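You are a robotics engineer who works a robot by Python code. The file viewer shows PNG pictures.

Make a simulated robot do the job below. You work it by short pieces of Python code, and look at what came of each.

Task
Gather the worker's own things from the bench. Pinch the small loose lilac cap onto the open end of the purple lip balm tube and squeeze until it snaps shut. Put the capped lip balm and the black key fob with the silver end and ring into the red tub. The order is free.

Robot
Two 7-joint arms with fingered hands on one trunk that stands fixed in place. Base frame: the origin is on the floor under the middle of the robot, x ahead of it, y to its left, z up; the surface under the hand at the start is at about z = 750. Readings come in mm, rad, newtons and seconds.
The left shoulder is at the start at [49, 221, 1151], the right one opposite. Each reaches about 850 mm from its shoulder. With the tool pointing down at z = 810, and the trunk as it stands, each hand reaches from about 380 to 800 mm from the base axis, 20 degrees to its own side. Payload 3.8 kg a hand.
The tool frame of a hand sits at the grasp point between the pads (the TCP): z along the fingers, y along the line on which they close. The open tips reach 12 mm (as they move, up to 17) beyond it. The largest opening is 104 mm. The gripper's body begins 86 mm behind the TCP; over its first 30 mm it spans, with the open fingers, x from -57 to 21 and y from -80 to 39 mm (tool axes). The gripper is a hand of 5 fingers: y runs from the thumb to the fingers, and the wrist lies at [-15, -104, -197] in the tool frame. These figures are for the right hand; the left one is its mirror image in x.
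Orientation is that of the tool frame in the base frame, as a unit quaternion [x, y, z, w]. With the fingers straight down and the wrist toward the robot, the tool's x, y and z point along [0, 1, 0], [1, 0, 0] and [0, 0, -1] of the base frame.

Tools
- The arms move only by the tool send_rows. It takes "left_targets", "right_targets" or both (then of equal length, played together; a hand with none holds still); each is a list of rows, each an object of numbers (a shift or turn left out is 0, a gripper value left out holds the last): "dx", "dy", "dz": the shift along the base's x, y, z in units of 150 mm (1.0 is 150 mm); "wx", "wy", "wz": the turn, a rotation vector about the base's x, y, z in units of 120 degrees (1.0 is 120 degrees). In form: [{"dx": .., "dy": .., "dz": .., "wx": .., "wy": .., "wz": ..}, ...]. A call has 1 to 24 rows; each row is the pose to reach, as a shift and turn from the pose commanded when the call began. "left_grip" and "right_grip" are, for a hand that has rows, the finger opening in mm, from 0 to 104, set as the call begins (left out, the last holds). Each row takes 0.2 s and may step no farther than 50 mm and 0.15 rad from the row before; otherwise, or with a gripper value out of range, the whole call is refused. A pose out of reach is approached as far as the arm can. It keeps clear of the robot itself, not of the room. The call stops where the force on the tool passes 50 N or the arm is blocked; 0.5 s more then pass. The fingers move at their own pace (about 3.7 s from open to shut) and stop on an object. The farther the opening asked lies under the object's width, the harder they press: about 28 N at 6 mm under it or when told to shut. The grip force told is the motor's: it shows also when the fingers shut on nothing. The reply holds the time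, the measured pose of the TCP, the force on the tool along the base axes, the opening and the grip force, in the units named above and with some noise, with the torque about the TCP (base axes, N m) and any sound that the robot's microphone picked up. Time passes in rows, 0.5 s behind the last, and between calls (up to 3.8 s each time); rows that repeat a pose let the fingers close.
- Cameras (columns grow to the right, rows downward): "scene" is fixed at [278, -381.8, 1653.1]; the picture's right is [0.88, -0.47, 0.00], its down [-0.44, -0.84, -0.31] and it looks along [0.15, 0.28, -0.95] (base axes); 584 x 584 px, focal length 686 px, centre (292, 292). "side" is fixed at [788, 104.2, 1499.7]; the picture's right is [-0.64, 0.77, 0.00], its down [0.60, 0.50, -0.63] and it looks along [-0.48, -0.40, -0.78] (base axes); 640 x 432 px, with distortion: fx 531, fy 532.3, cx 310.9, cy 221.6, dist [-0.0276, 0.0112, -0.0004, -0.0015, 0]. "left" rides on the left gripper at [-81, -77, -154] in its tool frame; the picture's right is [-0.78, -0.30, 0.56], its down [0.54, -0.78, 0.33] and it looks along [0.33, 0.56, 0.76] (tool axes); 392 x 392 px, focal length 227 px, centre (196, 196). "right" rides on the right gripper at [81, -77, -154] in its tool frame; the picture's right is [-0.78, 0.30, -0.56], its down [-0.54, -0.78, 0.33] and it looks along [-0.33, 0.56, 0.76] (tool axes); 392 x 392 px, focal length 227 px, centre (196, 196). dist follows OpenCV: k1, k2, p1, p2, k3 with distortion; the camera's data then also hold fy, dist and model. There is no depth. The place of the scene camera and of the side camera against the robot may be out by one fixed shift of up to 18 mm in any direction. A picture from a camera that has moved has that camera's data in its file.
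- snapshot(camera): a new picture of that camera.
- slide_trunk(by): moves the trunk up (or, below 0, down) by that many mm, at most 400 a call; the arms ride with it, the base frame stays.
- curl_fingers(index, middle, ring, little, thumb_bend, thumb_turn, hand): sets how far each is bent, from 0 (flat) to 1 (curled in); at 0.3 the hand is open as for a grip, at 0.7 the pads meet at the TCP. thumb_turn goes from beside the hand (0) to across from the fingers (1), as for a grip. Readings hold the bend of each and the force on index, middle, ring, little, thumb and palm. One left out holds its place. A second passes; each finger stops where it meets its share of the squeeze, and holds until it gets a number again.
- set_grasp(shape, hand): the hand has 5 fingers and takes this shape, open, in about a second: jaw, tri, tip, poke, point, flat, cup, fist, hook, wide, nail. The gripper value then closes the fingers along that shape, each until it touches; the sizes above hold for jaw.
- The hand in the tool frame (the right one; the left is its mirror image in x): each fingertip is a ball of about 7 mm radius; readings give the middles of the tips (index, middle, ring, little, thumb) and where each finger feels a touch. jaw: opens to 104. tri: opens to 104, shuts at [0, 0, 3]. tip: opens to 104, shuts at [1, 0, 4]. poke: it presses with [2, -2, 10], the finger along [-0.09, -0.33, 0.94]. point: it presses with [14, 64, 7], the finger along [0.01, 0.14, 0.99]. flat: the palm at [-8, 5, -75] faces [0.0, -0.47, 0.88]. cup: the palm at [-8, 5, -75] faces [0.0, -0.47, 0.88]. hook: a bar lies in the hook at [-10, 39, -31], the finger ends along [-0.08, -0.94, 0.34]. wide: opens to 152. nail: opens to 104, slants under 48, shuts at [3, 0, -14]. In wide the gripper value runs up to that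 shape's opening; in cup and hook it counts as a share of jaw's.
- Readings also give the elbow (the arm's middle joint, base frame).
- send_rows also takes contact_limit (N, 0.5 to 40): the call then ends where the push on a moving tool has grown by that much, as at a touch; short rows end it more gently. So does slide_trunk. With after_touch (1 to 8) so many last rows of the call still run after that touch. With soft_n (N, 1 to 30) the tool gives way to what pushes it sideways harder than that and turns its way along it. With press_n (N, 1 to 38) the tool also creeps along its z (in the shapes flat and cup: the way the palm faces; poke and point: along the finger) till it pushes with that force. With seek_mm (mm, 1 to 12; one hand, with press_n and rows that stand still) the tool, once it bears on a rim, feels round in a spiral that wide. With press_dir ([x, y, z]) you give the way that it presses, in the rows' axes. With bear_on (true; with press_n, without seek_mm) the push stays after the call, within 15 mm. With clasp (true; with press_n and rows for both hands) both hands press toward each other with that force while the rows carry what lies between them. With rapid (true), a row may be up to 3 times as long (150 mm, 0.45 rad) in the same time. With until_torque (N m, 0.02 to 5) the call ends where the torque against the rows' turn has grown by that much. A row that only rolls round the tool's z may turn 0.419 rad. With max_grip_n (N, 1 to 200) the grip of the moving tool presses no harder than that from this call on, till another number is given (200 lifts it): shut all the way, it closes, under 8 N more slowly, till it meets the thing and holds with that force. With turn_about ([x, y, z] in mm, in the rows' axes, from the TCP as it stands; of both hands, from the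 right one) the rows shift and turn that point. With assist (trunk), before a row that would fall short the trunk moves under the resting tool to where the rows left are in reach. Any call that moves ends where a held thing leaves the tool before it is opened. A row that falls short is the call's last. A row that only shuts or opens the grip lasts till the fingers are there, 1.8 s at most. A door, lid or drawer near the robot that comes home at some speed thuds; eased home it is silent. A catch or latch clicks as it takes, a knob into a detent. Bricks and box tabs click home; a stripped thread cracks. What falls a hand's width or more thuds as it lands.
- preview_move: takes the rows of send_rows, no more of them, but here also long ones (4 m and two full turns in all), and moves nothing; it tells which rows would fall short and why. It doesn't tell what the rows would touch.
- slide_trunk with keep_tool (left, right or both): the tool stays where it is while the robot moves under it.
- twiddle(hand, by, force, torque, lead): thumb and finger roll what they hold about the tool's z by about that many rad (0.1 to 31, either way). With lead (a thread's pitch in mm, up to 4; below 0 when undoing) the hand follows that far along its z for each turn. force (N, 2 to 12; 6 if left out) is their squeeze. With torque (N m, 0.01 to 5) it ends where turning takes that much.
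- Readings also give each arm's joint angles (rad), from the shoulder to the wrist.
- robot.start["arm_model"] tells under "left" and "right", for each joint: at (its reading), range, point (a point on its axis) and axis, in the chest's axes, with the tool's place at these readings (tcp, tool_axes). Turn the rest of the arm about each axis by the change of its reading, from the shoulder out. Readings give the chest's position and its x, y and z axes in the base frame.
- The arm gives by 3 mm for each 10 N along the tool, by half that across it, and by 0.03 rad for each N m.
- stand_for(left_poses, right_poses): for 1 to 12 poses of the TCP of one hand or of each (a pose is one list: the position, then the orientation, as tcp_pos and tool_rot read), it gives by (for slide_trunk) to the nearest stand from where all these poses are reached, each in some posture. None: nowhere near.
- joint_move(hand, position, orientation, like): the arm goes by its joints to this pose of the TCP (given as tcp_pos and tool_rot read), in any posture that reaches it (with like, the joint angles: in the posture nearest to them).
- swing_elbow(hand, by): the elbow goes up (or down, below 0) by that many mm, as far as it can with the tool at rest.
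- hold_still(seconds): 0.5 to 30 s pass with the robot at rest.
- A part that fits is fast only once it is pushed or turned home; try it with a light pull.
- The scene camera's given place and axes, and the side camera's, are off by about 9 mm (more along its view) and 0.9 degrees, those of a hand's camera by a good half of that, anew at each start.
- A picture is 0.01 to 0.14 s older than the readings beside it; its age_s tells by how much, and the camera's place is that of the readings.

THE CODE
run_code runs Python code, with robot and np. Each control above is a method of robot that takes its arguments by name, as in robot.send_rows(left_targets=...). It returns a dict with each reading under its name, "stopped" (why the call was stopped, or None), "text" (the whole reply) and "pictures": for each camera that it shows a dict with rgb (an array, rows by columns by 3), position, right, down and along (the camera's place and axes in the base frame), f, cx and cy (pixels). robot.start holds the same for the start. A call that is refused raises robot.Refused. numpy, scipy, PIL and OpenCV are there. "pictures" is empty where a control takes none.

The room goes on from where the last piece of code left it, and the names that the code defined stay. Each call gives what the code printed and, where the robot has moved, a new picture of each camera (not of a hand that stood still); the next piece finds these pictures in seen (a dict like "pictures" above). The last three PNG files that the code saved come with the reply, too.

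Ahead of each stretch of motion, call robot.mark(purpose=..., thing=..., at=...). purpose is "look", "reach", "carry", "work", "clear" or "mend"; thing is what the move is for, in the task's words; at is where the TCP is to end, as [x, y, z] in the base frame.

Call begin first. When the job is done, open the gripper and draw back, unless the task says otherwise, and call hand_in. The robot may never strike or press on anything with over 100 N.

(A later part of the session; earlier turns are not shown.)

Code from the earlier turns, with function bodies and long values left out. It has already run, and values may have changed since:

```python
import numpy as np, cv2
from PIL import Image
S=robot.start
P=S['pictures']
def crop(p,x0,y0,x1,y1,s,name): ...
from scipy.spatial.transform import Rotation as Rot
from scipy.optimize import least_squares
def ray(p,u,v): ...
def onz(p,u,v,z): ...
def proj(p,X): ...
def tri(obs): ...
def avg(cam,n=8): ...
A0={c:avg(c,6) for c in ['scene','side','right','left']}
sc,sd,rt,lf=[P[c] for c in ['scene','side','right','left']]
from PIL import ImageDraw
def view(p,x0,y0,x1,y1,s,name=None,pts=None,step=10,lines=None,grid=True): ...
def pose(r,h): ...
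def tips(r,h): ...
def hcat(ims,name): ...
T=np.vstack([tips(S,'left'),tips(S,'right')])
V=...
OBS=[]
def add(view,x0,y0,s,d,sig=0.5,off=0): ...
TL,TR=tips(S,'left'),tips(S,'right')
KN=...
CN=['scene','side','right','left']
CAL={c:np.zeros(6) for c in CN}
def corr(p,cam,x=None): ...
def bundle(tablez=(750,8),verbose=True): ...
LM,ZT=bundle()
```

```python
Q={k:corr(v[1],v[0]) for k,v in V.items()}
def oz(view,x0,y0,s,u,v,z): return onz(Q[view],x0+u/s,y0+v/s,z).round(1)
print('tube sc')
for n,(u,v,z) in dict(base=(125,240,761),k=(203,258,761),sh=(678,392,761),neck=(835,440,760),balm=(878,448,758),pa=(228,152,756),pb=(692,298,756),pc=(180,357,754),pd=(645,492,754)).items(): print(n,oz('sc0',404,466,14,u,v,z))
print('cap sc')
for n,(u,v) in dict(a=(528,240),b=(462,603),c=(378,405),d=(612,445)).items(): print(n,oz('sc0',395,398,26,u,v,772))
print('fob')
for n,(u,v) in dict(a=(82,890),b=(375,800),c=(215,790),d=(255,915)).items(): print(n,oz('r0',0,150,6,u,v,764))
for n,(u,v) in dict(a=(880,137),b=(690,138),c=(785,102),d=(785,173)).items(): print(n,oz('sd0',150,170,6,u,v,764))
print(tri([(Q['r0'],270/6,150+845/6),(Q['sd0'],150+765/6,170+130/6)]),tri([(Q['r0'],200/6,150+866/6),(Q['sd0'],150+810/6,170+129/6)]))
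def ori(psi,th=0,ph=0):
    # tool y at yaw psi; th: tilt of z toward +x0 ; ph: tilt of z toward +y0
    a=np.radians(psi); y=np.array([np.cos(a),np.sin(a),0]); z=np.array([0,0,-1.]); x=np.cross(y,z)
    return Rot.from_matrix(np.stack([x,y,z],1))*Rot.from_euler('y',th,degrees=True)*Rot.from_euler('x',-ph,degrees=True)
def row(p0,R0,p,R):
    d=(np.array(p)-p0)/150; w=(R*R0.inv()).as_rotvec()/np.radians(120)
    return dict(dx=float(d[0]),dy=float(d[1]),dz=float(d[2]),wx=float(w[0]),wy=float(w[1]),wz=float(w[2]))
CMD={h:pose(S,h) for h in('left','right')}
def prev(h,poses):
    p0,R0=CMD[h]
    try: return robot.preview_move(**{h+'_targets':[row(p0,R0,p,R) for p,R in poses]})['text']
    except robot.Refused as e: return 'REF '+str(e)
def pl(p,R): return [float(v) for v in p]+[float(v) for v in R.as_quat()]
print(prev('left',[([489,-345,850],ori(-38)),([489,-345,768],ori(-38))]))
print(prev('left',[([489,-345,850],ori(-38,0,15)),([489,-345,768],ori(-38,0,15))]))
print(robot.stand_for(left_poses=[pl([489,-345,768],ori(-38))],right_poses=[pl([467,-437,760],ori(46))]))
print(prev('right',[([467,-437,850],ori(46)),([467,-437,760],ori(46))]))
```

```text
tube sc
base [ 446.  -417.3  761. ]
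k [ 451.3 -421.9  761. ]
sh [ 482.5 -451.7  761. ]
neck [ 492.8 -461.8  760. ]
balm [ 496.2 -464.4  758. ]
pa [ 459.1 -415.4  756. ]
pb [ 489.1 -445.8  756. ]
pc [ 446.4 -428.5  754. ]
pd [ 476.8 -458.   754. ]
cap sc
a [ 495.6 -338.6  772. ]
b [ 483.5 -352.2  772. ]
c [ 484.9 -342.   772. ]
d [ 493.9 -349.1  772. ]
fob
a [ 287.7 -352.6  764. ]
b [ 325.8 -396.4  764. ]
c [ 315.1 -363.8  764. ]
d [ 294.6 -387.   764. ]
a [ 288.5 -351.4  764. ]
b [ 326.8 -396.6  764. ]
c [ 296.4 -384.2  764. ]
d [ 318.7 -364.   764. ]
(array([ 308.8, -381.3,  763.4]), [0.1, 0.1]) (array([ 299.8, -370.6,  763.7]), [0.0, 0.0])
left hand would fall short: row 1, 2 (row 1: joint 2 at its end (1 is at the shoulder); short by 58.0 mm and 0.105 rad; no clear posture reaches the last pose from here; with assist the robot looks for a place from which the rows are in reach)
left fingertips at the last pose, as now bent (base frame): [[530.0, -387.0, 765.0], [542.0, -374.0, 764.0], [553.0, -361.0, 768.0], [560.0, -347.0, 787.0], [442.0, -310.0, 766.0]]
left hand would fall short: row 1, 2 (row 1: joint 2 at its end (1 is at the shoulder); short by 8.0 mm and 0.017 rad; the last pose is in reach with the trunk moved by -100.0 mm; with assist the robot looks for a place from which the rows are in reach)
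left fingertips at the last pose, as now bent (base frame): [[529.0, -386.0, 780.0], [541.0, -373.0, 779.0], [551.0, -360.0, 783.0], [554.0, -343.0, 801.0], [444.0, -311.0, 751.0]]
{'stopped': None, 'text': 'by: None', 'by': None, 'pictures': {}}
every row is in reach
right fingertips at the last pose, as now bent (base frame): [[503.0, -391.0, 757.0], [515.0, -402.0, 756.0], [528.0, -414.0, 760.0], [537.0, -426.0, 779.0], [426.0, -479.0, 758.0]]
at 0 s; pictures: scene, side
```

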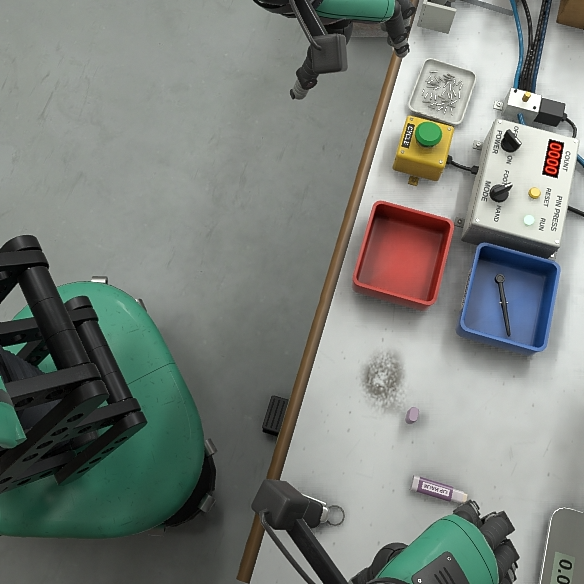

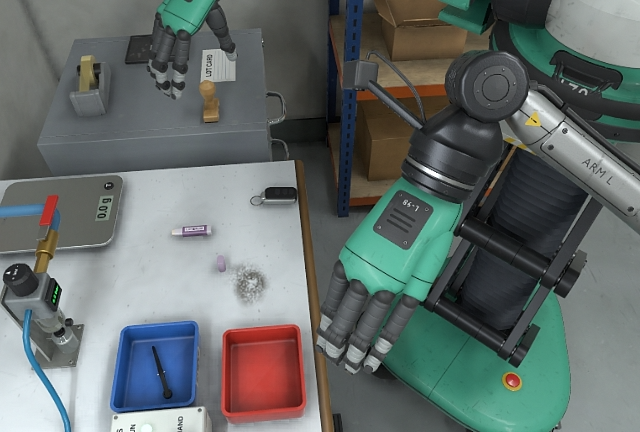

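```python
AM=S['arm_model']
def fk(h,q,r=S,dz=0,full=False):
    m=AM[h]; R=Rot.identity(); t=np.zeros(3); pts=[]
    for i in range(7):
        pt=np.array(m['point'][i]); ax=np.array(m['axis'][i]); ax=ax/np.linalg.norm(ax)
        pts.append(R.apply(pt)+t)
        Ri=Rot.from_rotvec(ax*(q[i]-m['at'][i])); t=t+R.apply(pt-Ri.apply(pt)); R=R*Ri
    C=Rot.from_matrix(np.array(r['chest axes']).T); cp=np.array(r['chest position'])+[0,0,dz]
    p=cp+C.apply(R.apply(m['tcp'])+t); Rt=C*R*Rot.from_matrix(np.array(m['tool_axes']).T)
    return (p,Rt,cp+C.apply(np.array(pts))) if full else (p,Rt)
print(fk('left',S['left_joint angles'])[0],fk('right',S['right_joint angles'])[0])
for psi,ths in [(-41,[0,-15,-30,-45,-60]),(-131,[0,20,40,60]),(49,[-45,-60])]:
    for th in ths:
        print(psi,th,[robot.stand_for(left_poses=[pl([489,-345,766],ori(psi,th,ph))])['by'] for ph in (0,8)])
```

```text
[ 550.36830955  -24.83850869 1054.12022283] [ 370.91258972 -453.03301948 1027.75443313]
-41 0 [None, -200.0]
-41 -15 [-200.0, -200.0]
-41 -30 [-200.0, -200.0]
-41 -45 [-200.0, -200.0]
-41 -60 [-200.0, -200.0]
-131 0 [None, None]
-131 20 [None, None]
-131 40 [-200.0, -200.0]
-131 60 [-200.0, -200.0]
49 -45 [None, None]
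49 -60 [None, None]
at 0 s; pictures: scene, side
```

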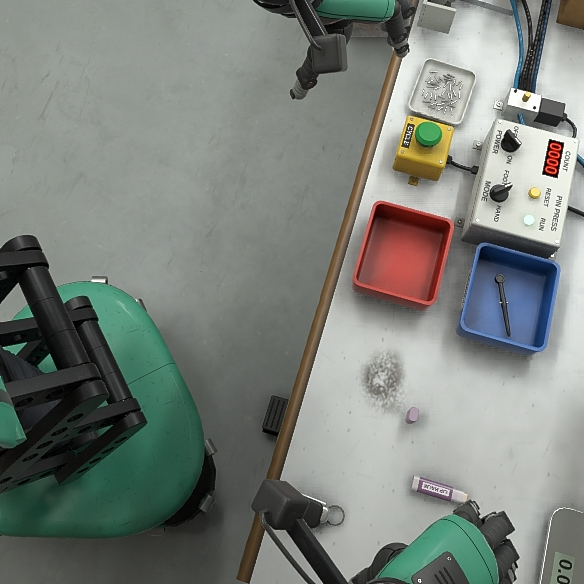

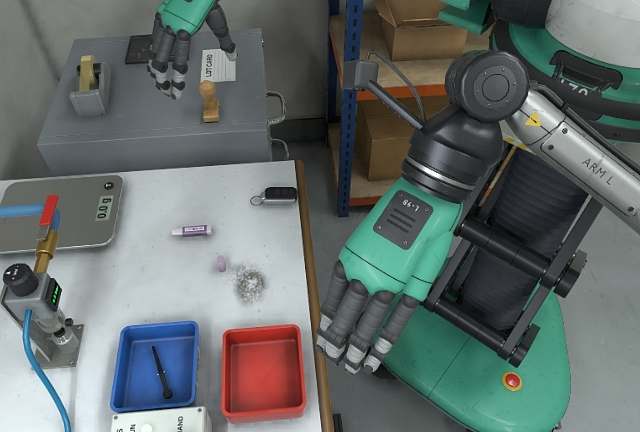

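```python
print(prev('right',[([307,-374,850],ori(40)),([307,-374,761],ori(40)),([307,-374,850],ori(40)),([590,-155,860],ori(-44)),([590,-155,770],ori(-44)),([590,-155,860],ori(-44)),([462,-433,850],ori(-133.5)),([462,-433,760],ori(-133.5))]))
for th in (-20,0,20,40): print(th,robot.stand_for(right_poses=[pl([462,-433,760],ori(-133.5,th))])['by'],robot.stand_for(left_poses=[pl([489,-345,766],ori(-41,-25))],right_poses=[pl([462,-433,760],ori(-133.5,th))])['by'])
def ik(h,p,R,q0,r=S,dz=0,w=0.5,marg=0.03):
    rg=np.array(AM[h]['range']); lo,hi=rg[:,0]+marg,rg[:,1]-marg; q0=np.clip(q0,lo+1e-3,hi-1e-3)
    def f(q):
        pp,RR=fk(h,q,r,dz); return np.concatenate([pp-p,300*(RR*R.inv()).as_rotvec(),w*(q-q0)])
    o=least_squares(f,q0,bounds=(lo,hi),max_nfev=60); return o.x,np.linalg.norm(o.fun[:6])
for dz in (0,-100,-200):
  for th in (0,25):
    q=np.array(S['right_joint angles'])
    for psi in (0,-45,-90,-133.5):
        q,e=ik('right',np.array([462,-433,760.]),ori(psi,th),q,dz=dz)
    print(dz,th,q.round(2),round(e,1),fk('right',q,S,dz,True)[2][[3,5]].round())
  for th in (-15,-30,-45):
    q,e=ik('left',np.array([489,-345,766.]),ori(-41,th),np.array(S['left_joint angles']),dz=dz)
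    print('  L',dz,th,q.round(2),round(e,1),fk('left',q,S,dz,True)[2][[3,5]].round())
```

```text
every row is in reach
right fingertips at the last pose, as now bent (base frame): [[426.0, -479.0, 757.0], [413.0, -468.0, 756.0], [401.0, -456.0, 760.0], [391.0, -445.0, 779.0], [502.0, -390.0, 758.0]]
-20 -200.0 -200.0
0 -100.0 -200.0
20 0.0 -200.0
40 0.0 -200.0
0 0 [ 0.96  0.88 -1.02  1.32  0.85 -1.98  2.64] 0.0 [[ 211. -430. 1024.]
 [ 523. -347.  957.]]
0 25 [-1.12  2.54  0.34  1.38  1.72 -1.21  2.97] 73.1 [[ 292. -378. 1201.]
 [ 512. -342.  958.]]
  L 0 -15 [ 1.23 -0.37 -1.57  0.75  1.   -0.64  0.62] 33.9 [[ 282.   88. 1032.]
 [ 434. -193.  954.]]
  L 0 -30 [ 1.22 -0.37 -1.57  0.62  1.49 -0.51  0.29] 27.9 [[ 281.   88. 1029.]
 [ 462. -169.  933.]]
  L 0 -45 [ 1.18 -0.37 -1.57  0.49  2.09 -0.5  -0.15] 31.7 [[ 276.   88. 1021.]
 [ 481. -142.  904.]]
-100 0 [ 1.55  1.04 -1.62  1.48  1.27 -1.98  2.75] 0.0 [[ 220. -458. 1023.]
 [ 523. -347.  957.]]
-100 25 [-0.77  2.54  0.21  1.61  1.77 -1.29  2.97] 59.3 [[ 260. -381. 1179.]
 [ 499. -333.  958.]]
  L -100 -15 [ 1.46 -0.37 -1.57  0.83  1.17 -0.78  0.67] 18.8 [[ 303.   88.  987.]
 [ 443. -207.  951.]]
  L -100 -30 [ 1.43 -0.37 -1.57  0.7   1.57 -0.65  0.42] 7.9 [[ 301.   88.  979.]
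 [ 478. -185.  929.]]
  L -100 -45 [ 1.37 -0.37 -1.57  0.57  2.06 -0.6   0.06] 6.2 [[ 297.   88.  966.]
 [ 503. -158.  896.]]
-200 0 [ 2.15  1.01 -2.16  1.52  1.57 -1.98  2.73] 0.0 [[ 217. -454. 1013.]
 [ 523. -347.  957.]]
-200 25 [ 2.01  1.16 -1.97  1.82  1.16 -1.98  2.97] 25.6 [[ 188. -477.  983.]
 [ 469. -311.  939.]]
  L -200 -15 [ 1.7  -0.37 -1.57  0.87  1.4  -0.87  0.67] 14.0 [[ 311.   88.  950.]
 [ 446. -212.  950.]]
  L -200 -30 [ 1.63 -0.37 -1.53  0.74  1.67 -0.78  0.49] 0.2 [[ 311.   88.  933.]
 [ 483. -192.  929.]]
  L -200 -45 [ 1.35 -0.37 -1.07  0.72  1.44 -0.87  0.34] 0.0 [[ 301.   92.  874.]
 [ 509. -163.  895.]]
at 0 s; pictures: scene, side
```

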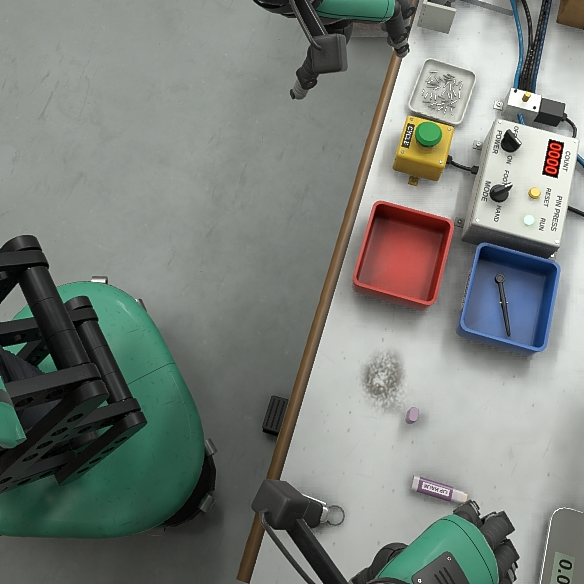

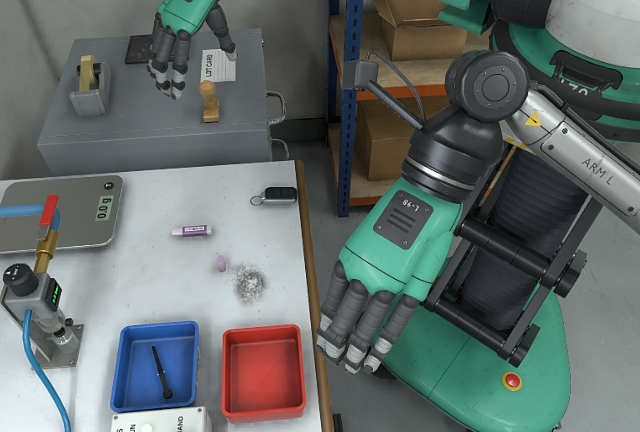

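```python
s=Q['sd0'];r_=Q['r0']
post=onz(s,342,215,0);print('post foot',post.round())
for z in (400,800,1000,1200): print(z,proj(s,post+[0,0,z]).round())
print('box',[onz(s,440,20,z).round() for z in (600,700,800,900)])
print('knob',tri([(s,18,272),(r_,212,72)]),'handle end',tri([(s,53,196),(r_,233,153)]),'disp',tri([(s,55,295),(r_,188,88)]))
print('edge',onz(s,296,162,750).round(),onz(s,322,430,750).round(),onz(s,304,162,750).round())
hcat([view(A0['side'],250,0,640,260,3,step=20)],'a.png')
```

```text
post foot [-253. -628.    0.]
400 [347. 132.]
800 [354.  11.]
1000 [359. -73.]
1200 [ 366. -180.]
box [array([-682., -594.,  600.]), array([-518., -516.,  700.]), array([-355., -438.,  800.]), array([-191., -360.,  900.])]
knob (array([ 736.9, -415.3,  946.1]), [1.8, 1.8]) handle end (array([ 627.6, -529.8,  914.6]), [1.3, 1.3]) disp (array([ 720.6, -395.5,  894.2]), [0.1, 0.1])
edge [ 217. -416.  750.] [591. -42. 750.] [ 206. -404.  750.]
at 0 s; pictures: a.png
```

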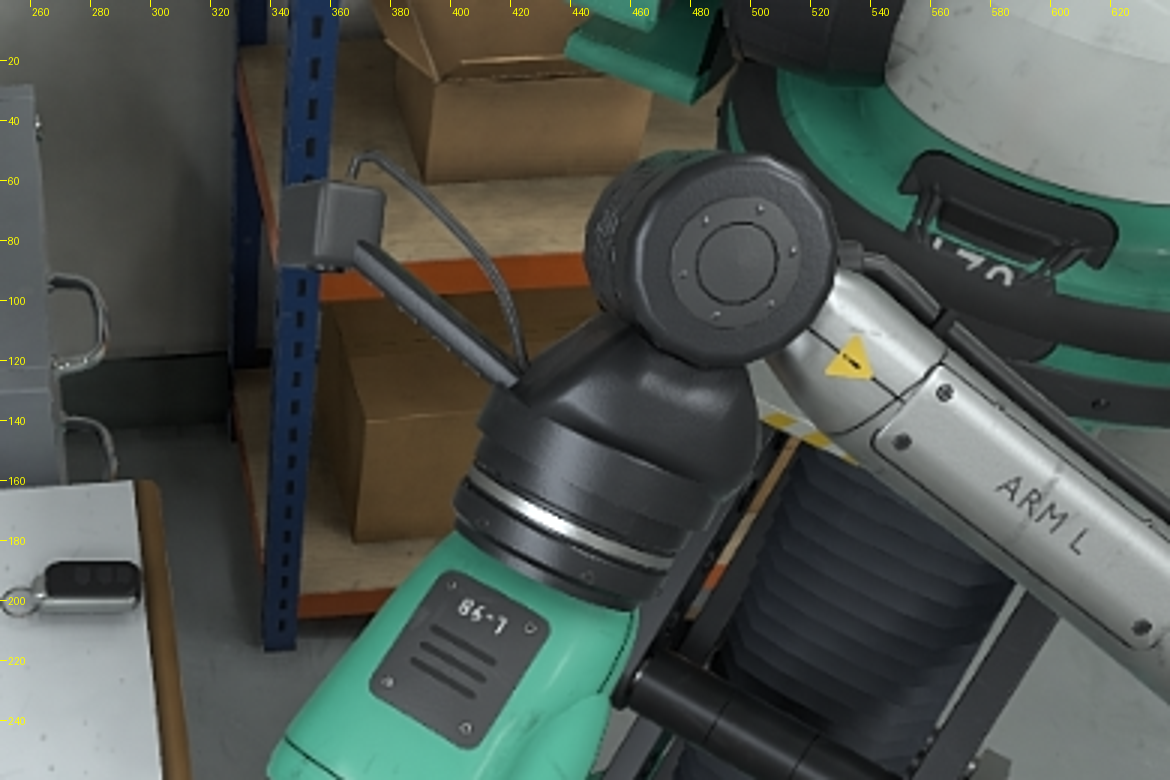

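```python
from scipy.spatial.transform import Slerp
from scipy.ndimage import gaussian_filter1d
LAST=S
def dense(p0,R0,wps,vm,wm,sm=0.06):
    Ps=[np.array(p0,float)]+[np.array(w[0],float) for w in wps]; Rs=[R0]+[w[1] for w in wps]
    c=np.cumsum([0]+[max(np.linalg.norm(Ps[i+1]-Ps[i])/vm,(Rs[i+1]*Rs[i].inv()).magnitude()/wm,1e-3) for i in range(len(wps))])
    t=np.linspace(0,c[-1],401); t[-1]=c[-1]
    X=np.stack([np.interp(t,c,[p[k] for p in Ps]) for k in range(3)],1)
    q=Slerp(c,Rot.concatenate(Rs))(t).as_quat()
    for i in range(1,len(q)):
        if q[i]@q[i-1]<0:q[i]*=-1
    Y=np.hstack([X,q]); Z=np.vstack([2*Y[0]-Y[:0:-1],Y,2*Y[-1]-Y[-2::-1]])
    Y=gaussian_filter1d(Z,max(1,min(sm*400,0.5/c[-1]*400)),axis=0)[400:801]
    return Y,c[-1]
def plan(vm=42,wm=0.135,n=None,**W):
    D={h:dense(*CMD[h],w,vm,wm) for h,w in W.items()}
    L=max(d[1] for d in D.values())
    if n is None: n=int(np.ceil(L+1.3))
    v=np.minimum(1,np.minimum((np.arange(n)+1)/2,(n-np.arange(n))/2.5)); s=np.cumsum(v)/v.sum()
    out={}
    for h,(Y,_) in D.items():
        y=np.stack([np.interp(s,np.linspace(0,1,401),Y[:,k]) for k in range(7)],1)
        out[h]=[(a[:3],Rot.from_quat(a[3:])) for a in y]
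    return out
def brief(r,hs):
    print('t',r['t'],'stopped:',r['stopped'])
    for h in hs:
        print(' ',h,'pos',r[h+'_tcp_pos'],'cmd',np.round(CMD[h][0],1),'rot err deg',np.degrees((pose(r,h)[1]*CMD[h][1].inv()).as_rotvec()).round(1),'F',r[h+'_contact_force'],'T',r[h+'_ft_torque'],'w',r[h+'_grip_width'],'gf',r[h+'_gripper_force'],'ff',r[h+'_finger forces'])
        print('    tips',r[h+'_fingertips'],'q',r[h+'_joint angles'],'elbow',r[h+'_elbow'])
    for l in r['text'].split('\n'):
        if l.split(':')[0] not in S: print('  >',l)
def send(pl_,quiet=False,**kw):
    global LAST
    n=len(next(iter(pl_.values())))
    for a in range(0,n,24):
        args={h+'_targets':[row(*CMD[h],p,R) for p,R in ps[a:a+24]] for h,ps in pl_.items()}
        r=robot.send_rows(**args,**kw); LAST=r
        for h,ps in pl_.items():
            CMD[h]=ps[a:a+24][-1]
            if r['stopped'] or 'press_n' in kw or 'soft_n' in kw: CMD[h]=pose(r,h)
        if r['stopped']: break
    if not quiet: brief(r,pl_.keys())
    return r
RF=ori(40.5)
robot.mark(purpose='reach',thing='black key fob',at=[308,-376,762])
r=robot.set_grasp(shape='tri',hand='right'); brief(r,['right'])
r=send(plan(right=[([312,-381,860],RF),([308,-376,800],RF)]),right_grip=52)
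```

```text
t 0.9 stopped: None
  right pos [370.2, -454.3, 1027.7] cmd [ 370.4 -454.2 1027.7] rot err deg [0. 0. 0.] F [-0.7, -0.2, 0.6] T [0.0, 0.03, -0.01] w 102.2 gf 0.1 ff [0.0, 0.0, 0.0, 0.1, 0.0, 0.0]
    tips [[7.5, 58.2, 2.3], [-9.5, 58.3, 3.8], [-24.5, -8.4, -50.1], [-35.9, -9.0, -56.1], [0.1, -58.8, 1.8]] q [0.892, 2.286, -0.845, 2.194, 1.969, -0.681, 0.066] elbow [-56.8, -456.8, 1294.7]
t 3.0 stopped: None
  right pos [306.5, -375.0, 799.7] cmd [ 308. -376.  800.] rot err deg [-0.  -0.1 -0.1] F [-0.2, 0.6, 0.6] T [0.01, -0.03, 0.0] w 51.4 gf 0.1 ff [0.0, 0.1, 0.1, 0.1, 0.1, 0.0]
    tips [[7.8, 33.2, 4.0], [-8.9, 32.7, 4.0], [-25.7, -6.7, -54.4], [-36.9, -9.7, -61.7], [-0.4, -32.4, 2.8]] q [1.063, 1.955, -1.604, 2.192, 2.04, -0.391, -0.96] elbow [-17.5, -502.7, 1198.4]
  > right joints allow a turn about the tool's z of: [0.175, -2.967]
at 3 s; pictures: scene, right, side
```

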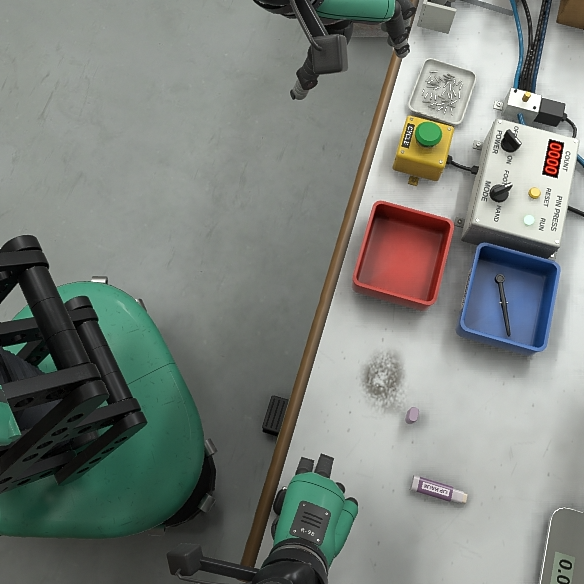

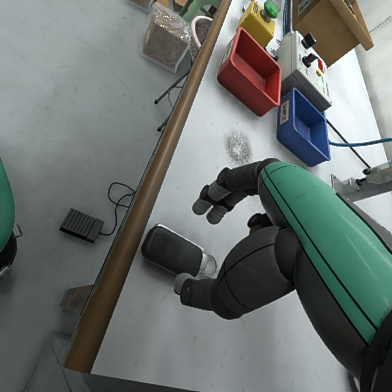

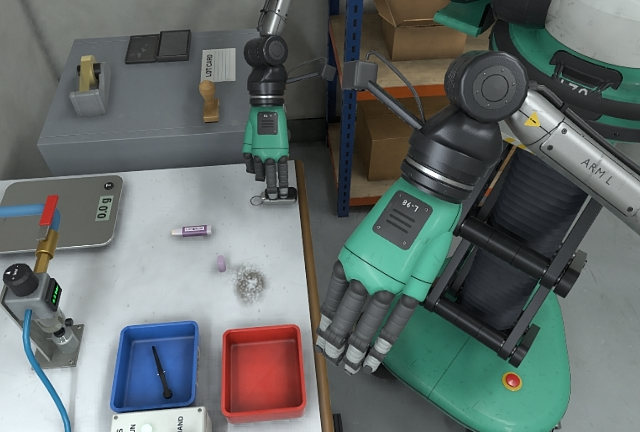

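```python
p1=avg('right',4); V['r1']=('right',p1,pose(LAST,'right')); q1=corr(p1,'right')
def rect(c,yaw,l,w,z):
    a=np.radians(yaw);e=np.array([np.cos(a),np.sin(a),0]);f=np.array([-e[1],e[0],0]);c=np.array([c[0],c[1],z])
    return np.array([c+e*l/2*i+f*w/2*j for i,j in[(1,1),(1,-1),(-1,-1),(-1,1),(1,1)]])
view(p1,130,160,270,310,7,'a.png',pts=proj(q1,np.vstack([tips(LAST,'right'),LM['ring']])),lines=[proj(q1,rect([307,-374.5],-49.5,59,30.5,763.5))])
view(p1,200,0,350,170,6,'b.png',pts=proj(q1,np.array(list(LM.values()))))
print(p1['position'],pose(LAST,'right')[0]+pose(LAST,'right')[1].apply([81,-77,-154]))
```

```text
[ 196.8 -363.5  951.9] [ 195.09415905 -363.00170353  953.48809929]
at 3 s; pictures: a.png, b.png
```

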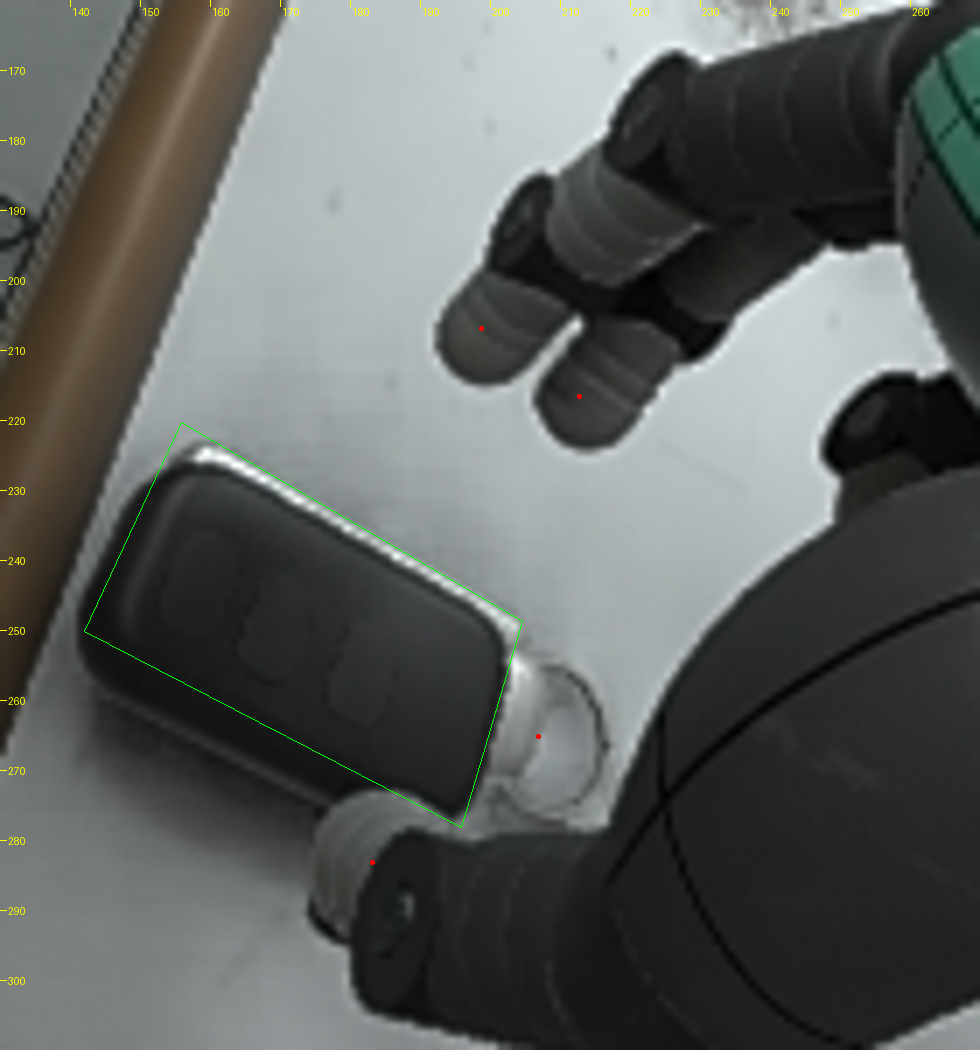

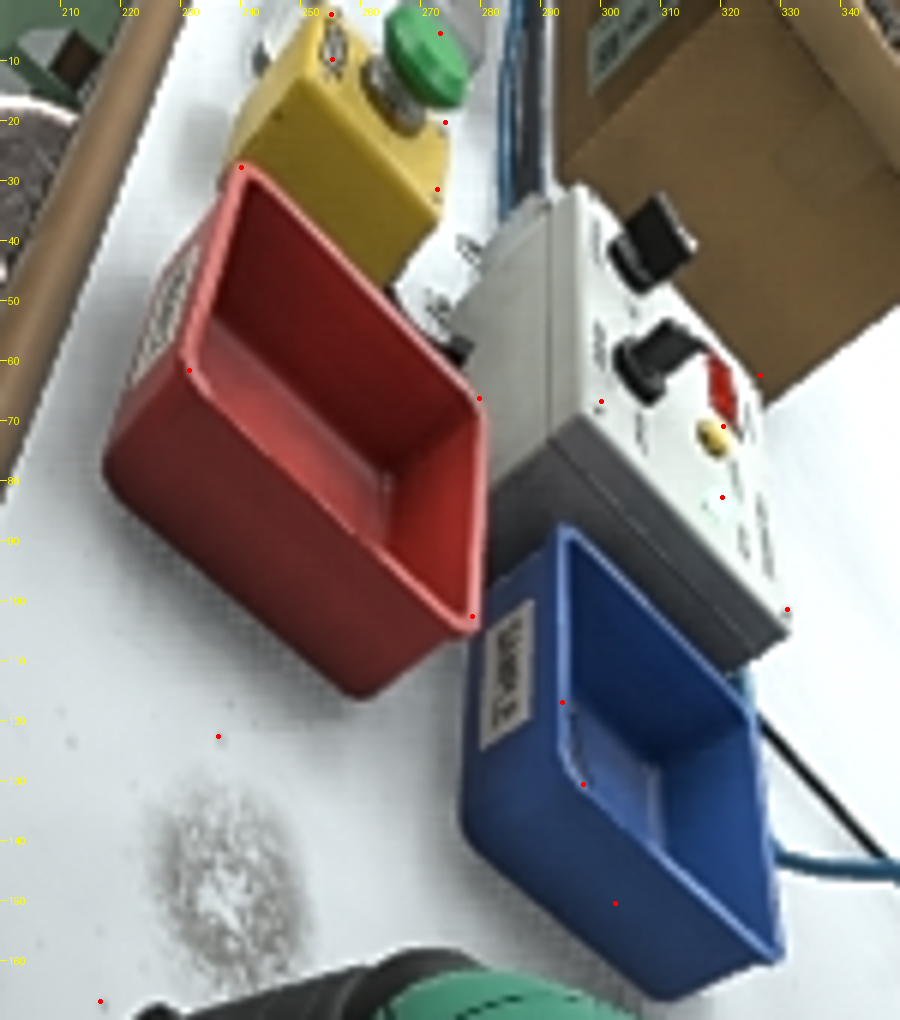

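```python
def camM(p):
    M=np.stack([p['right'],p['down'],p['along']],1); U,_,Vt=np.linalg.svd(M); return Rot.from_matrix(U@Vt)
MOUNT={}
for h in('left','right'):
    p,R=pose(S,h); MOUNT[h]=(R.inv().apply(P[h]['position']-p),R.inv()*camM(P[h])); print(MOUNT[h][0],P[h]['position'],A0[h]['position'])
def hpose(pic,h):
    R=camM(pic)*MOUNT[h][1].inv(); return pic['position']-R.apply(MOUNT[h][0]),R
print(hpose(p1,'right')[0])
add('r1',130,160,7,dict(ring=(548,742),T_d=(611,52),T_e=(490,127)))
add('r1',200,0,6,dict(reset=(717,437),run=(720,508),sFR=(600,410),sBR=(787,617),y1=(437,197),y2=(444,130),y3=(331,66)),0.7)
add('r1',200,0,6,dict(tFL=(243,170),tFR=(190,373),tBR=(471,625),tBL=(479,405)),1.5)
OBS[:]=[o for o in OBS if not(o[0]=='r1' and o[1] in('y3','T_e'))]
hp=hpose(p1,'right'); T1=hp[0]+hp[1].apply(LAST['right_fingertips'])
KN+=[('r1',T1[0],130+488/7,160+333/7,0.8),('r1',T1[1],130+586/7,160+399/7,0.8),('r1',T1[4],130+378/7,160+860/7,1.5)]
LM,ZT=bundle()
for k in('cap','label','ring','tFL','tFR','tBL','tBR'): print(k,LM[k].round(1))
```

```text
[ -82.6  -76.4 -153.6] [ 474.1 -106.9 1207.3] [ 474.1 -106.9 1207.3]
[  81.   -76.5 -153.5] [ 293.9 -373.2 1181.2] [ 293.9 -373.2 1181.2]
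[ 307.72033027 -375.76666083  798.53211104]
table 748.6 rms 0.42
scene [ 6.2 -0.4  6.5] [0.33 0.66 0.21]
side [4.8 2.  5. ] [ 0.82 -0.59 -0.08]
right [-2.2 -4.1  0.4] [0.05 0.16 0.35]
left [-1.9  2.1 -1.4] [-0.08  0.32 -0.06]
cap [ 489.4 -346.   772.9]
label [ 468.1 -437.8  760. ]
ring [ 342.9 -406.6  750.2]
tFL [592.3 -74.6 787.1]
tFR [ 508.5 -160.2  788.2]
tBL [ 667.1 -148.5  789.1]
tBR [ 583.4 -233.6  790.3]
at 3 s; pictures: none, as the robot has not moved
```

```python
MOUNT['left']=(np.array([-81.,-76.5,-153.5]),MOUNT['left'][1])
def hold(h,n=1): return {h:[CMD[h]]*n}
r=send(plan(vm=20,right=[([308.5,-376.5,763],RF)]))
if not r['stopped'] and abs(r['right_contact_force'][2])<4:
    r=send(hold('right',1),right_grip=20,max_grip_n=14)
    print(hpose(r['pictures']['right'],'right')[0])
```

```text
t 4.3 stopped: None
  right pos [308.5, -377.1, 761.9] cmd [ 308.5 -376.5  763. ] rot err deg [-0.  -0.1 -0.3] F [0.9, 0.7, 0.0] T [-0.01, 0.0, 0.02] w 51.9 gf 0.1 ff [0.0, 0.1, 0.0, 0.1, 0.0, 0.0]
    tips [[7.8, 33.2, 4.0], [-8.9, 32.7, 4.0], [-25.7, -6.7, -54.4], [-36.3, -7.6, -62.0], [-0.4, -32.4, 2.8]] q [1.056, 1.864, -1.688, 2.117, 2.065, -0.316, -1.028] elbow [2.7, -508.3, 1183.2]
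  > right joints allow a turn about the tool's z of: [0.0, -2.967]
t 5.6 stopped: None
  right pos [308.7, -377.1, 761.7] cmd [ 308.5 -376.5  763. ] rot err deg [-0.  -0.1 -0.3] F [0.6, -0.1, 0.2] T [0.03, 0.0, 0.01] w 29.2 gf 14.1 ff [7.0, 5.9, 0.0, 0.1, 12.4, 0.0]
    tips [[8.8, 21.5, 4.2], [-8.5, 21.3, 3.1], [-25.3, -6.9, -61.0], [-36.7, -7.7, -67.5], [-0.3, -21.1, 2.7]] q [1.056, 1.864, -1.688, 2.115, 2.065, -0.314, -1.03] elbow [2.7, -508.3, 1183.2]
  > left_mean force: [-0.14, 0.0, 0.13]
  > right_mean force: [0.16, -0.01, 0.19]
  > right_touch: [[8.9, 17.1, 3.6], [-7.4, 16.5, 2.7], -, -, [-0.9, -16.1, 3.1]]
  > right joints allow a turn about the tool's z of: [0.0, -2.967]
Traceback (most recent call last):
  File "code13", line 7, in <module>
    print(hpose(r['pictures']['right'],'right')[0])
                ~~~~~~~~~~~~~^^^^^^^^^
KeyError: 'right'
at 6 s; pictures: scene, right, side
```

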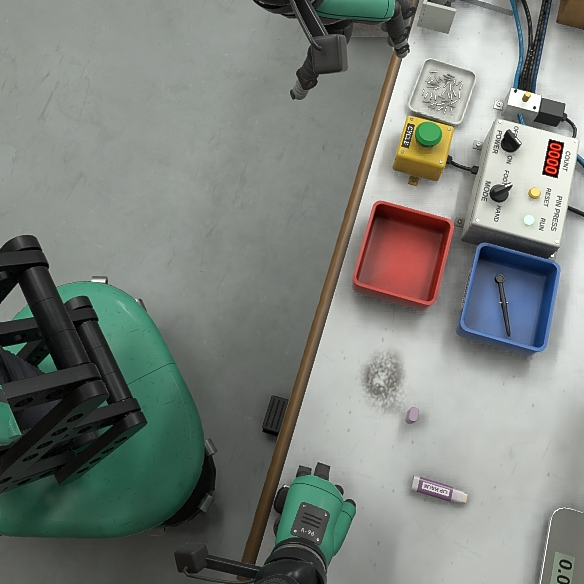

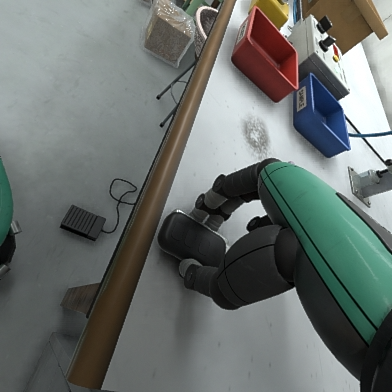

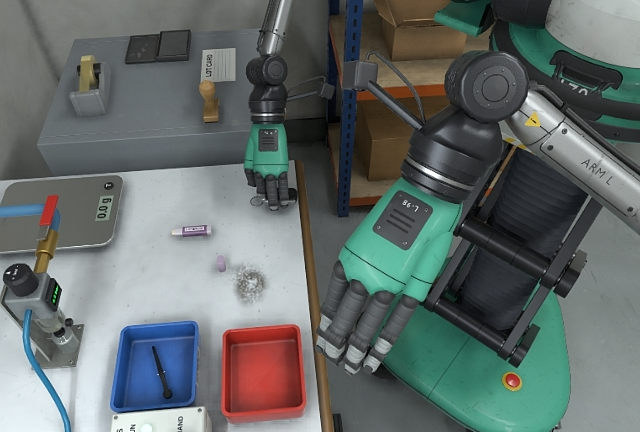

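```python
p2=avg('right',4); q2=corr(p2,'right'); hp=hpose(p2,'right'); print(hp[0])
def bright(p,g=0.6):
    q=dict(p); q['rgb']=(255*(p['rgb']/255.)**g).astype(np.uint8); return q
view(bright(p2),145,150,310,320,6,'a.png',pts=proj(q2,hp[0]+hp[1].apply(LAST['right_fingertips'])))
def toolcam(h):
    M=MOUNT[h][1].as_matrix(); return corr(dict(position=MOUNT[h][0],right=M[:,0],down=M[:,1],along=M[:,2],f=227.,cx=196.,cy=196.),h)
def onx(h,u,v,x):
    o,d=ray(toolcam(h),u,v); return (o+d*(x-o[0])/d[0]).round(1)
Q={k:corr(v[1],v[0]) for k,v in V.items()}
for n,(u,v) in dict(BR=(922,738),FR=(1181,717)).items(): print('floor',n,oz('sd0',0,160,4,u,v,752))
for n,(u,v) in dict(BL=(412,515),FL=(140,457)).items(): print('floor',n,oz('sc0',340,100,4,u,v,752))
TC=np.mean([LM[k] for k in('tFL','tFR','tBL','tBR')],0); print(TC)
eU=np.array([np.cos(np.radians(45.6)),np.sin(np.radians(45.6)),0]); eV=np.array([eU[1],-eU[0],0])
for u,v in[(1050,677),(1060,992),(903,850),(1198,830)]:
    X=oz('sd0',0,160,4,u,v,788.5)-TC; print('inner rim',(X@eU).round(1),(X@eV).round(1))
```

```text
[ 308.5496757  -378.49068784  762.03936382]
floor BR [ 582.  -231.1  752. ]
floor FR [ 511.8 -161.1  752. ]
floor BL [ 668.2 -140.7  752. ]
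floor FL [594.1 -75.8 752. ]
[ 587.83032302 -154.20795603  788.67834789]
inner rim -60.3 -2.1
inner rim 57.8 -1.0
inner rim 2.2 51.7
inner rim 4.8 -51.8
at 6 s; pictures: a.png
```

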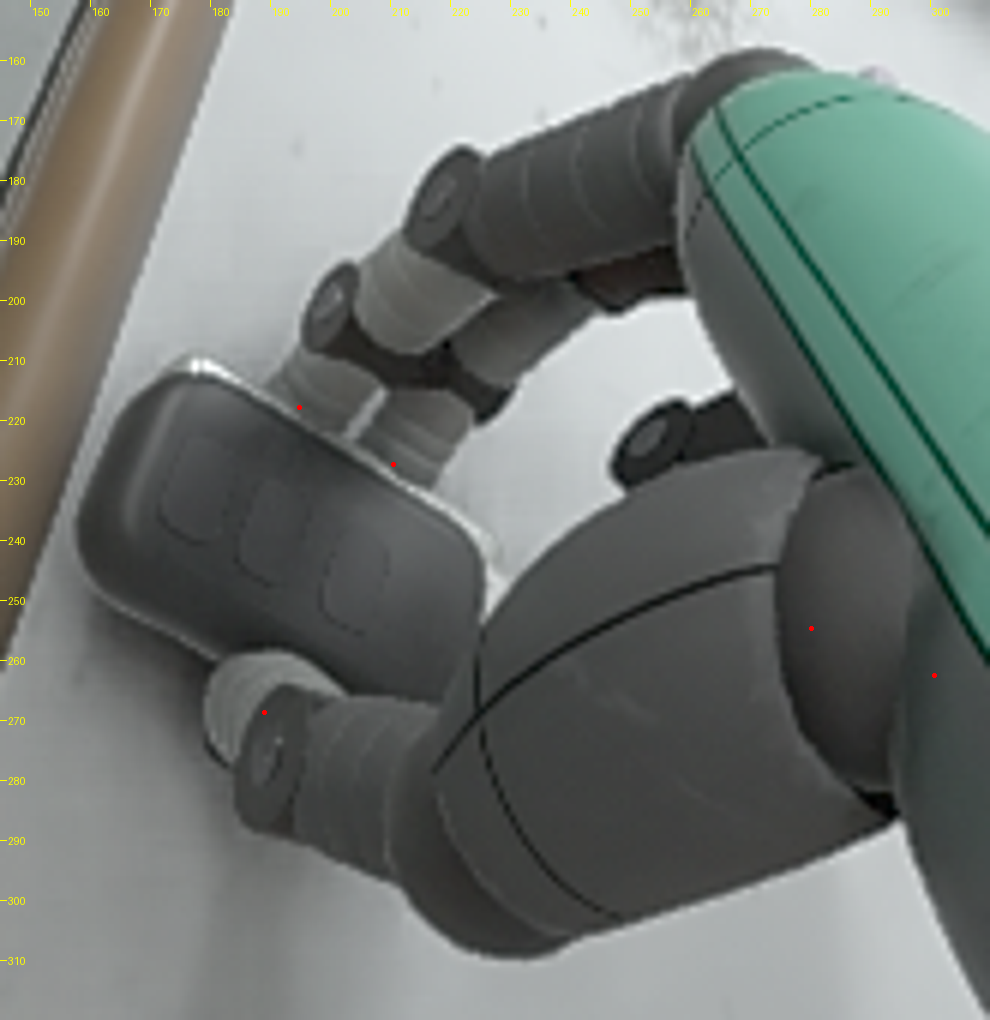

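```python
for n,(u,v,x) in dict(DIP=(328,306,17.5),PIP=(441,195,19.5),IP=(268,757,11),ringPIP=(648,438,-20)).items(): print(n,onx('right',145+u/6,150+v/6,x))
for n,(u,v,x) in dict(DIP=(520,225,17),PIP=(650,108,19.5),IP=(395,922,11)).items(): print('w52',n,onx('right',130+u/7,160+v/7,x))
```

```text
DIP [ 17.5  28.  -11.8]
PIP [ 19.5  34.4 -36.3]
IP [ 11.  -33.4 -21.9]
ringPIP [-20.   20.9 -37.1]
w52 DIP [ 17.   37.  -13.4]
w52 PIP [ 19.5  40.  -39.4]
w52 IP [ 11.  -43.4 -23.8]
at 6 s; pictures: none, as the robot has not moved
```

```python
PF=TC-16*eU-12.5*eV; PF[2]=771; RP=ori(45.6,0,-12)
robot.mark(purpose='carry',thing='black key fob',at=[float(v) for v in PF])
r=send(plan(right=[([310,-375,815],RF),([400,-300,845],ori(42,0,-4)),([PF[0]-12,PF[1]-10,840],RP),([PF[0],PF[1],815],RP)]))
```

```text
t 7.5 stopped: stopped in row 7 (right hand): the held thing left the tool; the commanded pose is now the measured one
  right pos [445.5, -261.2, 843.1] cmd [ 445.5 -261.2  843.1] rot err deg [0. 0. 0.] F [-0.3, -0.5, -0.4] T [-0.01, -0.01, -0.04] w 18.7 gf 0.1 ff [0.1, 0.1, 0.1, 0.1, 0.0, 0.1]
    tips [[8.9, 16.6, 3.5], [-9.0, 17.6, 4.0], [-25.2, -7.3, -57.3], [-36.7, -7.5, -62.2], [0.4, -17.4, 3.2]] q [1.03, 1.374, -1.147, 2.037, 1.414, -0.876, -0.126] elbow [121.7, -503.3, 1109.8]
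  > right joints allow a turn about the tool's z of: [2.793, -2.967]
  > stopped in row 7 (right hand): the held thing left the tool; the commanded pose is now the measured one
at 7 s; pictures: scene, right, side
```

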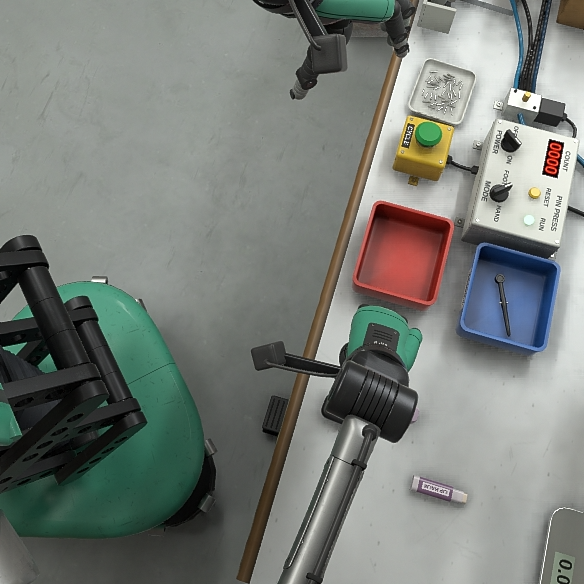

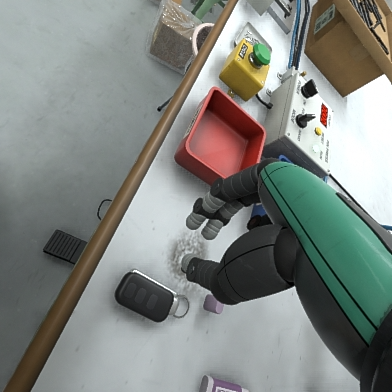

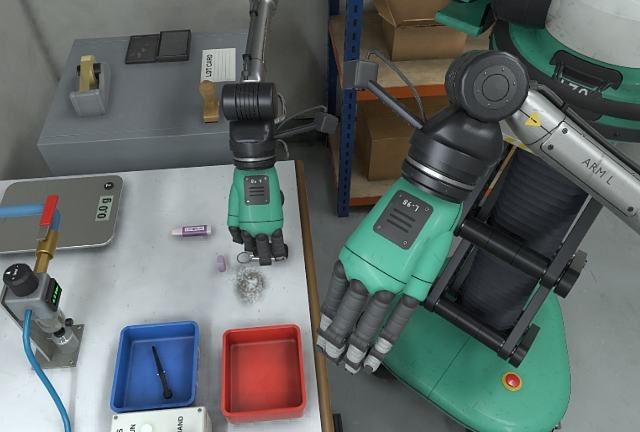

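```python
p3=avg('right',6); V['r3']=('right',p3,None); q3=corr(p3,'right'); s3=avg('side',4)
view(p3,105,255,235,330,9,'a.png',pts=proj(q3,np.array(list(LM.values()))))
view(p3,190,285,260,392,9,'b.png',pts=proj(q3,np.array(list(LM.values()))))
view(s3,205,225,305,290,10,'c.png')
```

```text
at 7 s; pictures: a.png, b.png, c.png
```

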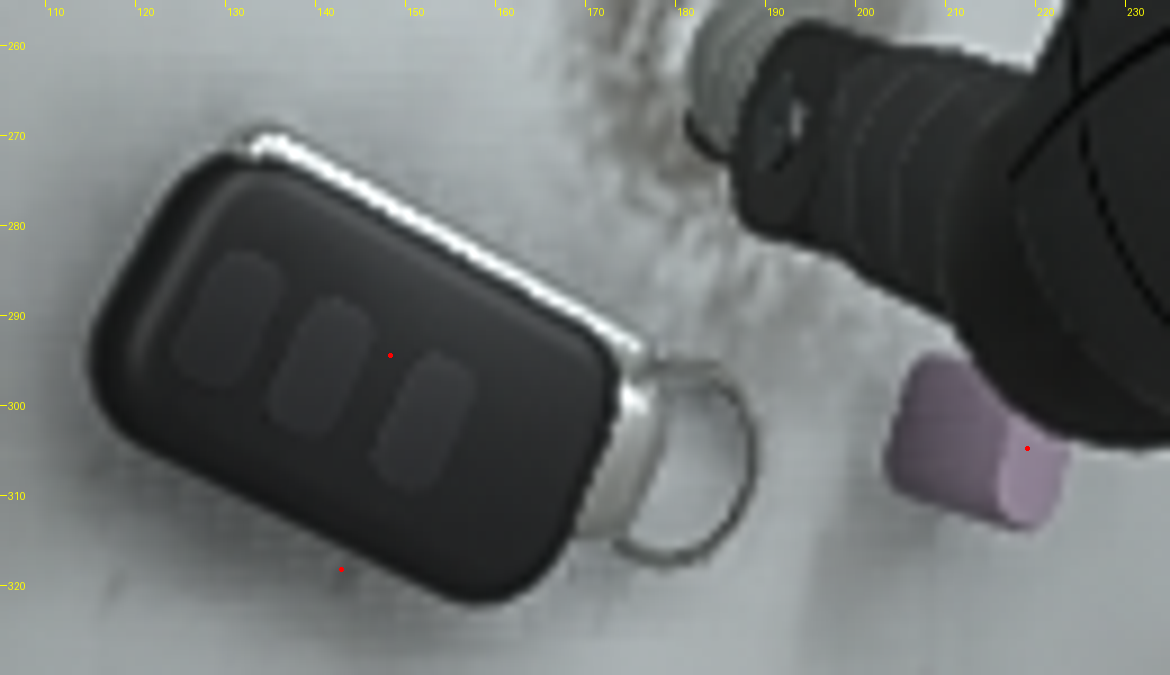

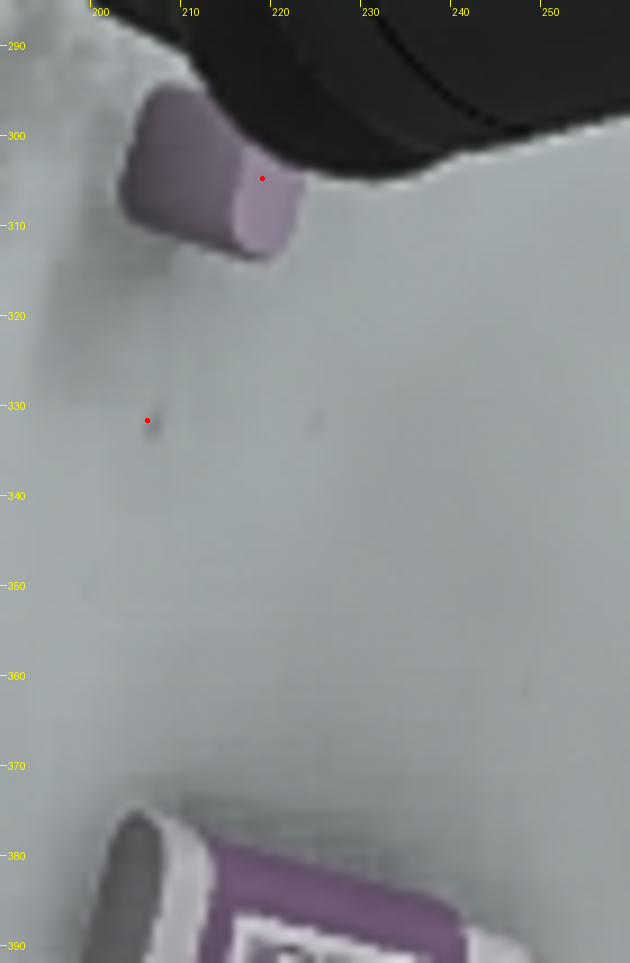

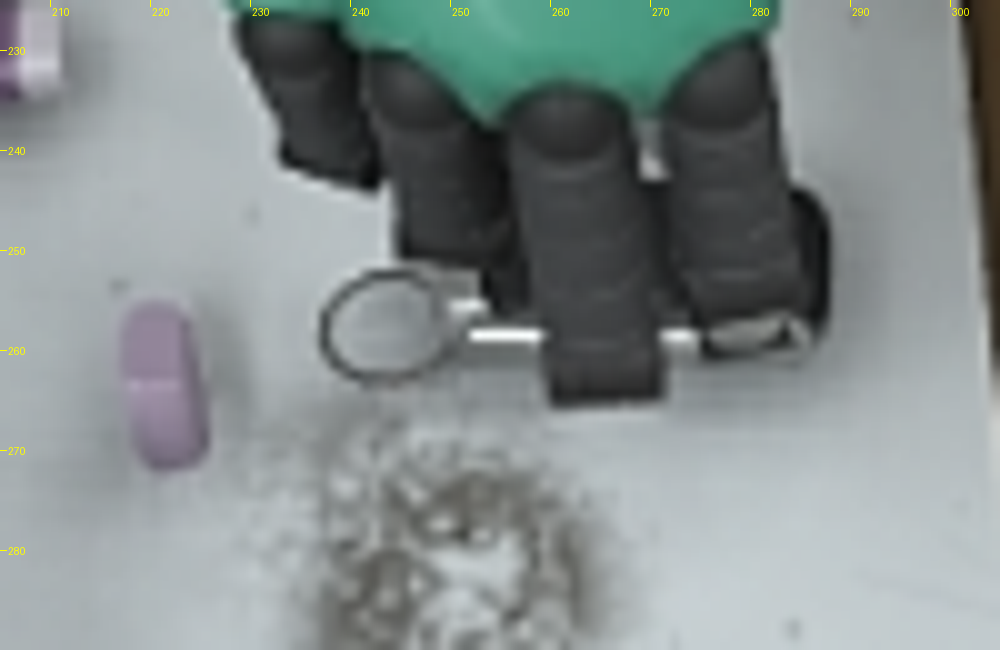

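```python
Q={k:corr(v[1],v[0]) for k,v in V.items()}
bn=[oz('r3',105,255,9,u,v,763.7) for u,v in[(228,320),(322,367),(425,421)]]+[oz('r3',105,255,9,672,463,750)]
bo=[oz('r1',130,160,7,u,v,763.7) for u,v in[(203,585),(280,628),(361,673)]]+[oz('r1',130,160,7,548,742,750)]
a=np.array(bo)[:,:2];b=np.array(bn)[:,:2];A=a-a.mean(0);B=b-b.mean(0)
ang=np.arctan2((A[:,0]*B[:,1]-A[:,1]*B[:,0]).sum(),(A*B).sum());R2=np.array([[np.cos(ang),-np.sin(ang)],[np.sin(ang),np.cos(ang)]])
c=b.mean(0)+R2@(np.array([308.5,-376.8])-a.mean(0)); print(c,np.degrees(ang),(A@R2.T-B).round(1))
RF2=ori(41+np.degrees(ang))
robot.mark(purpose='mend',thing='black key fob',at=[float(c[0]),float(c[1]),759.])
r=send(plan(vm=22,right=[([c[0],c[1],800],RF2),([c[0],c[1],768],RF2)]),right_grip=50)
r=send(plan(vm=4,n=4,right=[([c[0],c[1],757],RF2)]),contact_limit=2.5)
pp=avg('right',1); print(hpose(pp,'right')[0])
```

```text
[ 418.60642795 -302.22738548] -0.42010074846437984 [[ 0.2 -0. ]
 [-0.2 -0.1]
 [-0.6  0.5]
 [ 0.6 -0.4]]
t 9.1 stopped: None
  right pos [417.9, -303.5, 768.2] cmd [ 418.6 -302.2  768. ] rot err deg [-0.2  0.2  0. ] F [-0.8, -0.1, 0.4] T [-0.02, 0.03, 0.01] w 48.8 gf 0.2 ff [0.1, 0.0, 0.1, 0.0, 0.0, 0.1]
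    tips [[9.0, 31.9, 4.2], [-8.8, 32.0, 4.2], [-25.1, -6.5, -54.5], [-37.7, -9.1, -61.6], [0.3, -32.2, 3.6]] q [0.843, 1.496, -1.248, 1.99, 1.478, -0.482, -0.304] elbow [90.5, -511.2, 1119.3]
  > right joints allow a turn about the tool's z of: [0.0, -2.967]
t 10.4 stopped: stopped in row 4 (right hand): the force on the tool changed by as much as was asked; the commanded pose now lies on the row's line, as far along as the tool got
  right pos [419.0, -301.6, 762.0] cmd [ 419.  -301.6  762. ] rot err deg [0. 0. 0.] F [-1.0, 0.4, 1.1] T [0.03, -0.03, -0.01] w 50.0 gf 0.1 ff [0.6, 0.0, 0.0, 0.0, 0.0, 0.1]
    tips [[8.9, 31.9, 4.2], [-8.8, 32.0, 4.2], [-25.1, -6.5, -54.5], [-37.7, -9.1, -61.6], [0.3, -32.2, 3.6]] q [0.833, 1.485, -1.25, 1.979, 1.47, -0.469, -0.305] elbow [91.9, -509.8, 1114.3]
  > right_touch: [[12.1, 33.6, 12.9], -, -, -, -]
  > right joints allow a turn about the tool's z of: [0.0, -2.967]
  > stopped in row 4 (right hand): the force on the tool changed by as much as was asked; the commanded pose now lies on the row's line, as far along as the tool got
[ 417.81629181 -302.07762679  762.11540695]
at 10 s; pictures: scene, right, side
```

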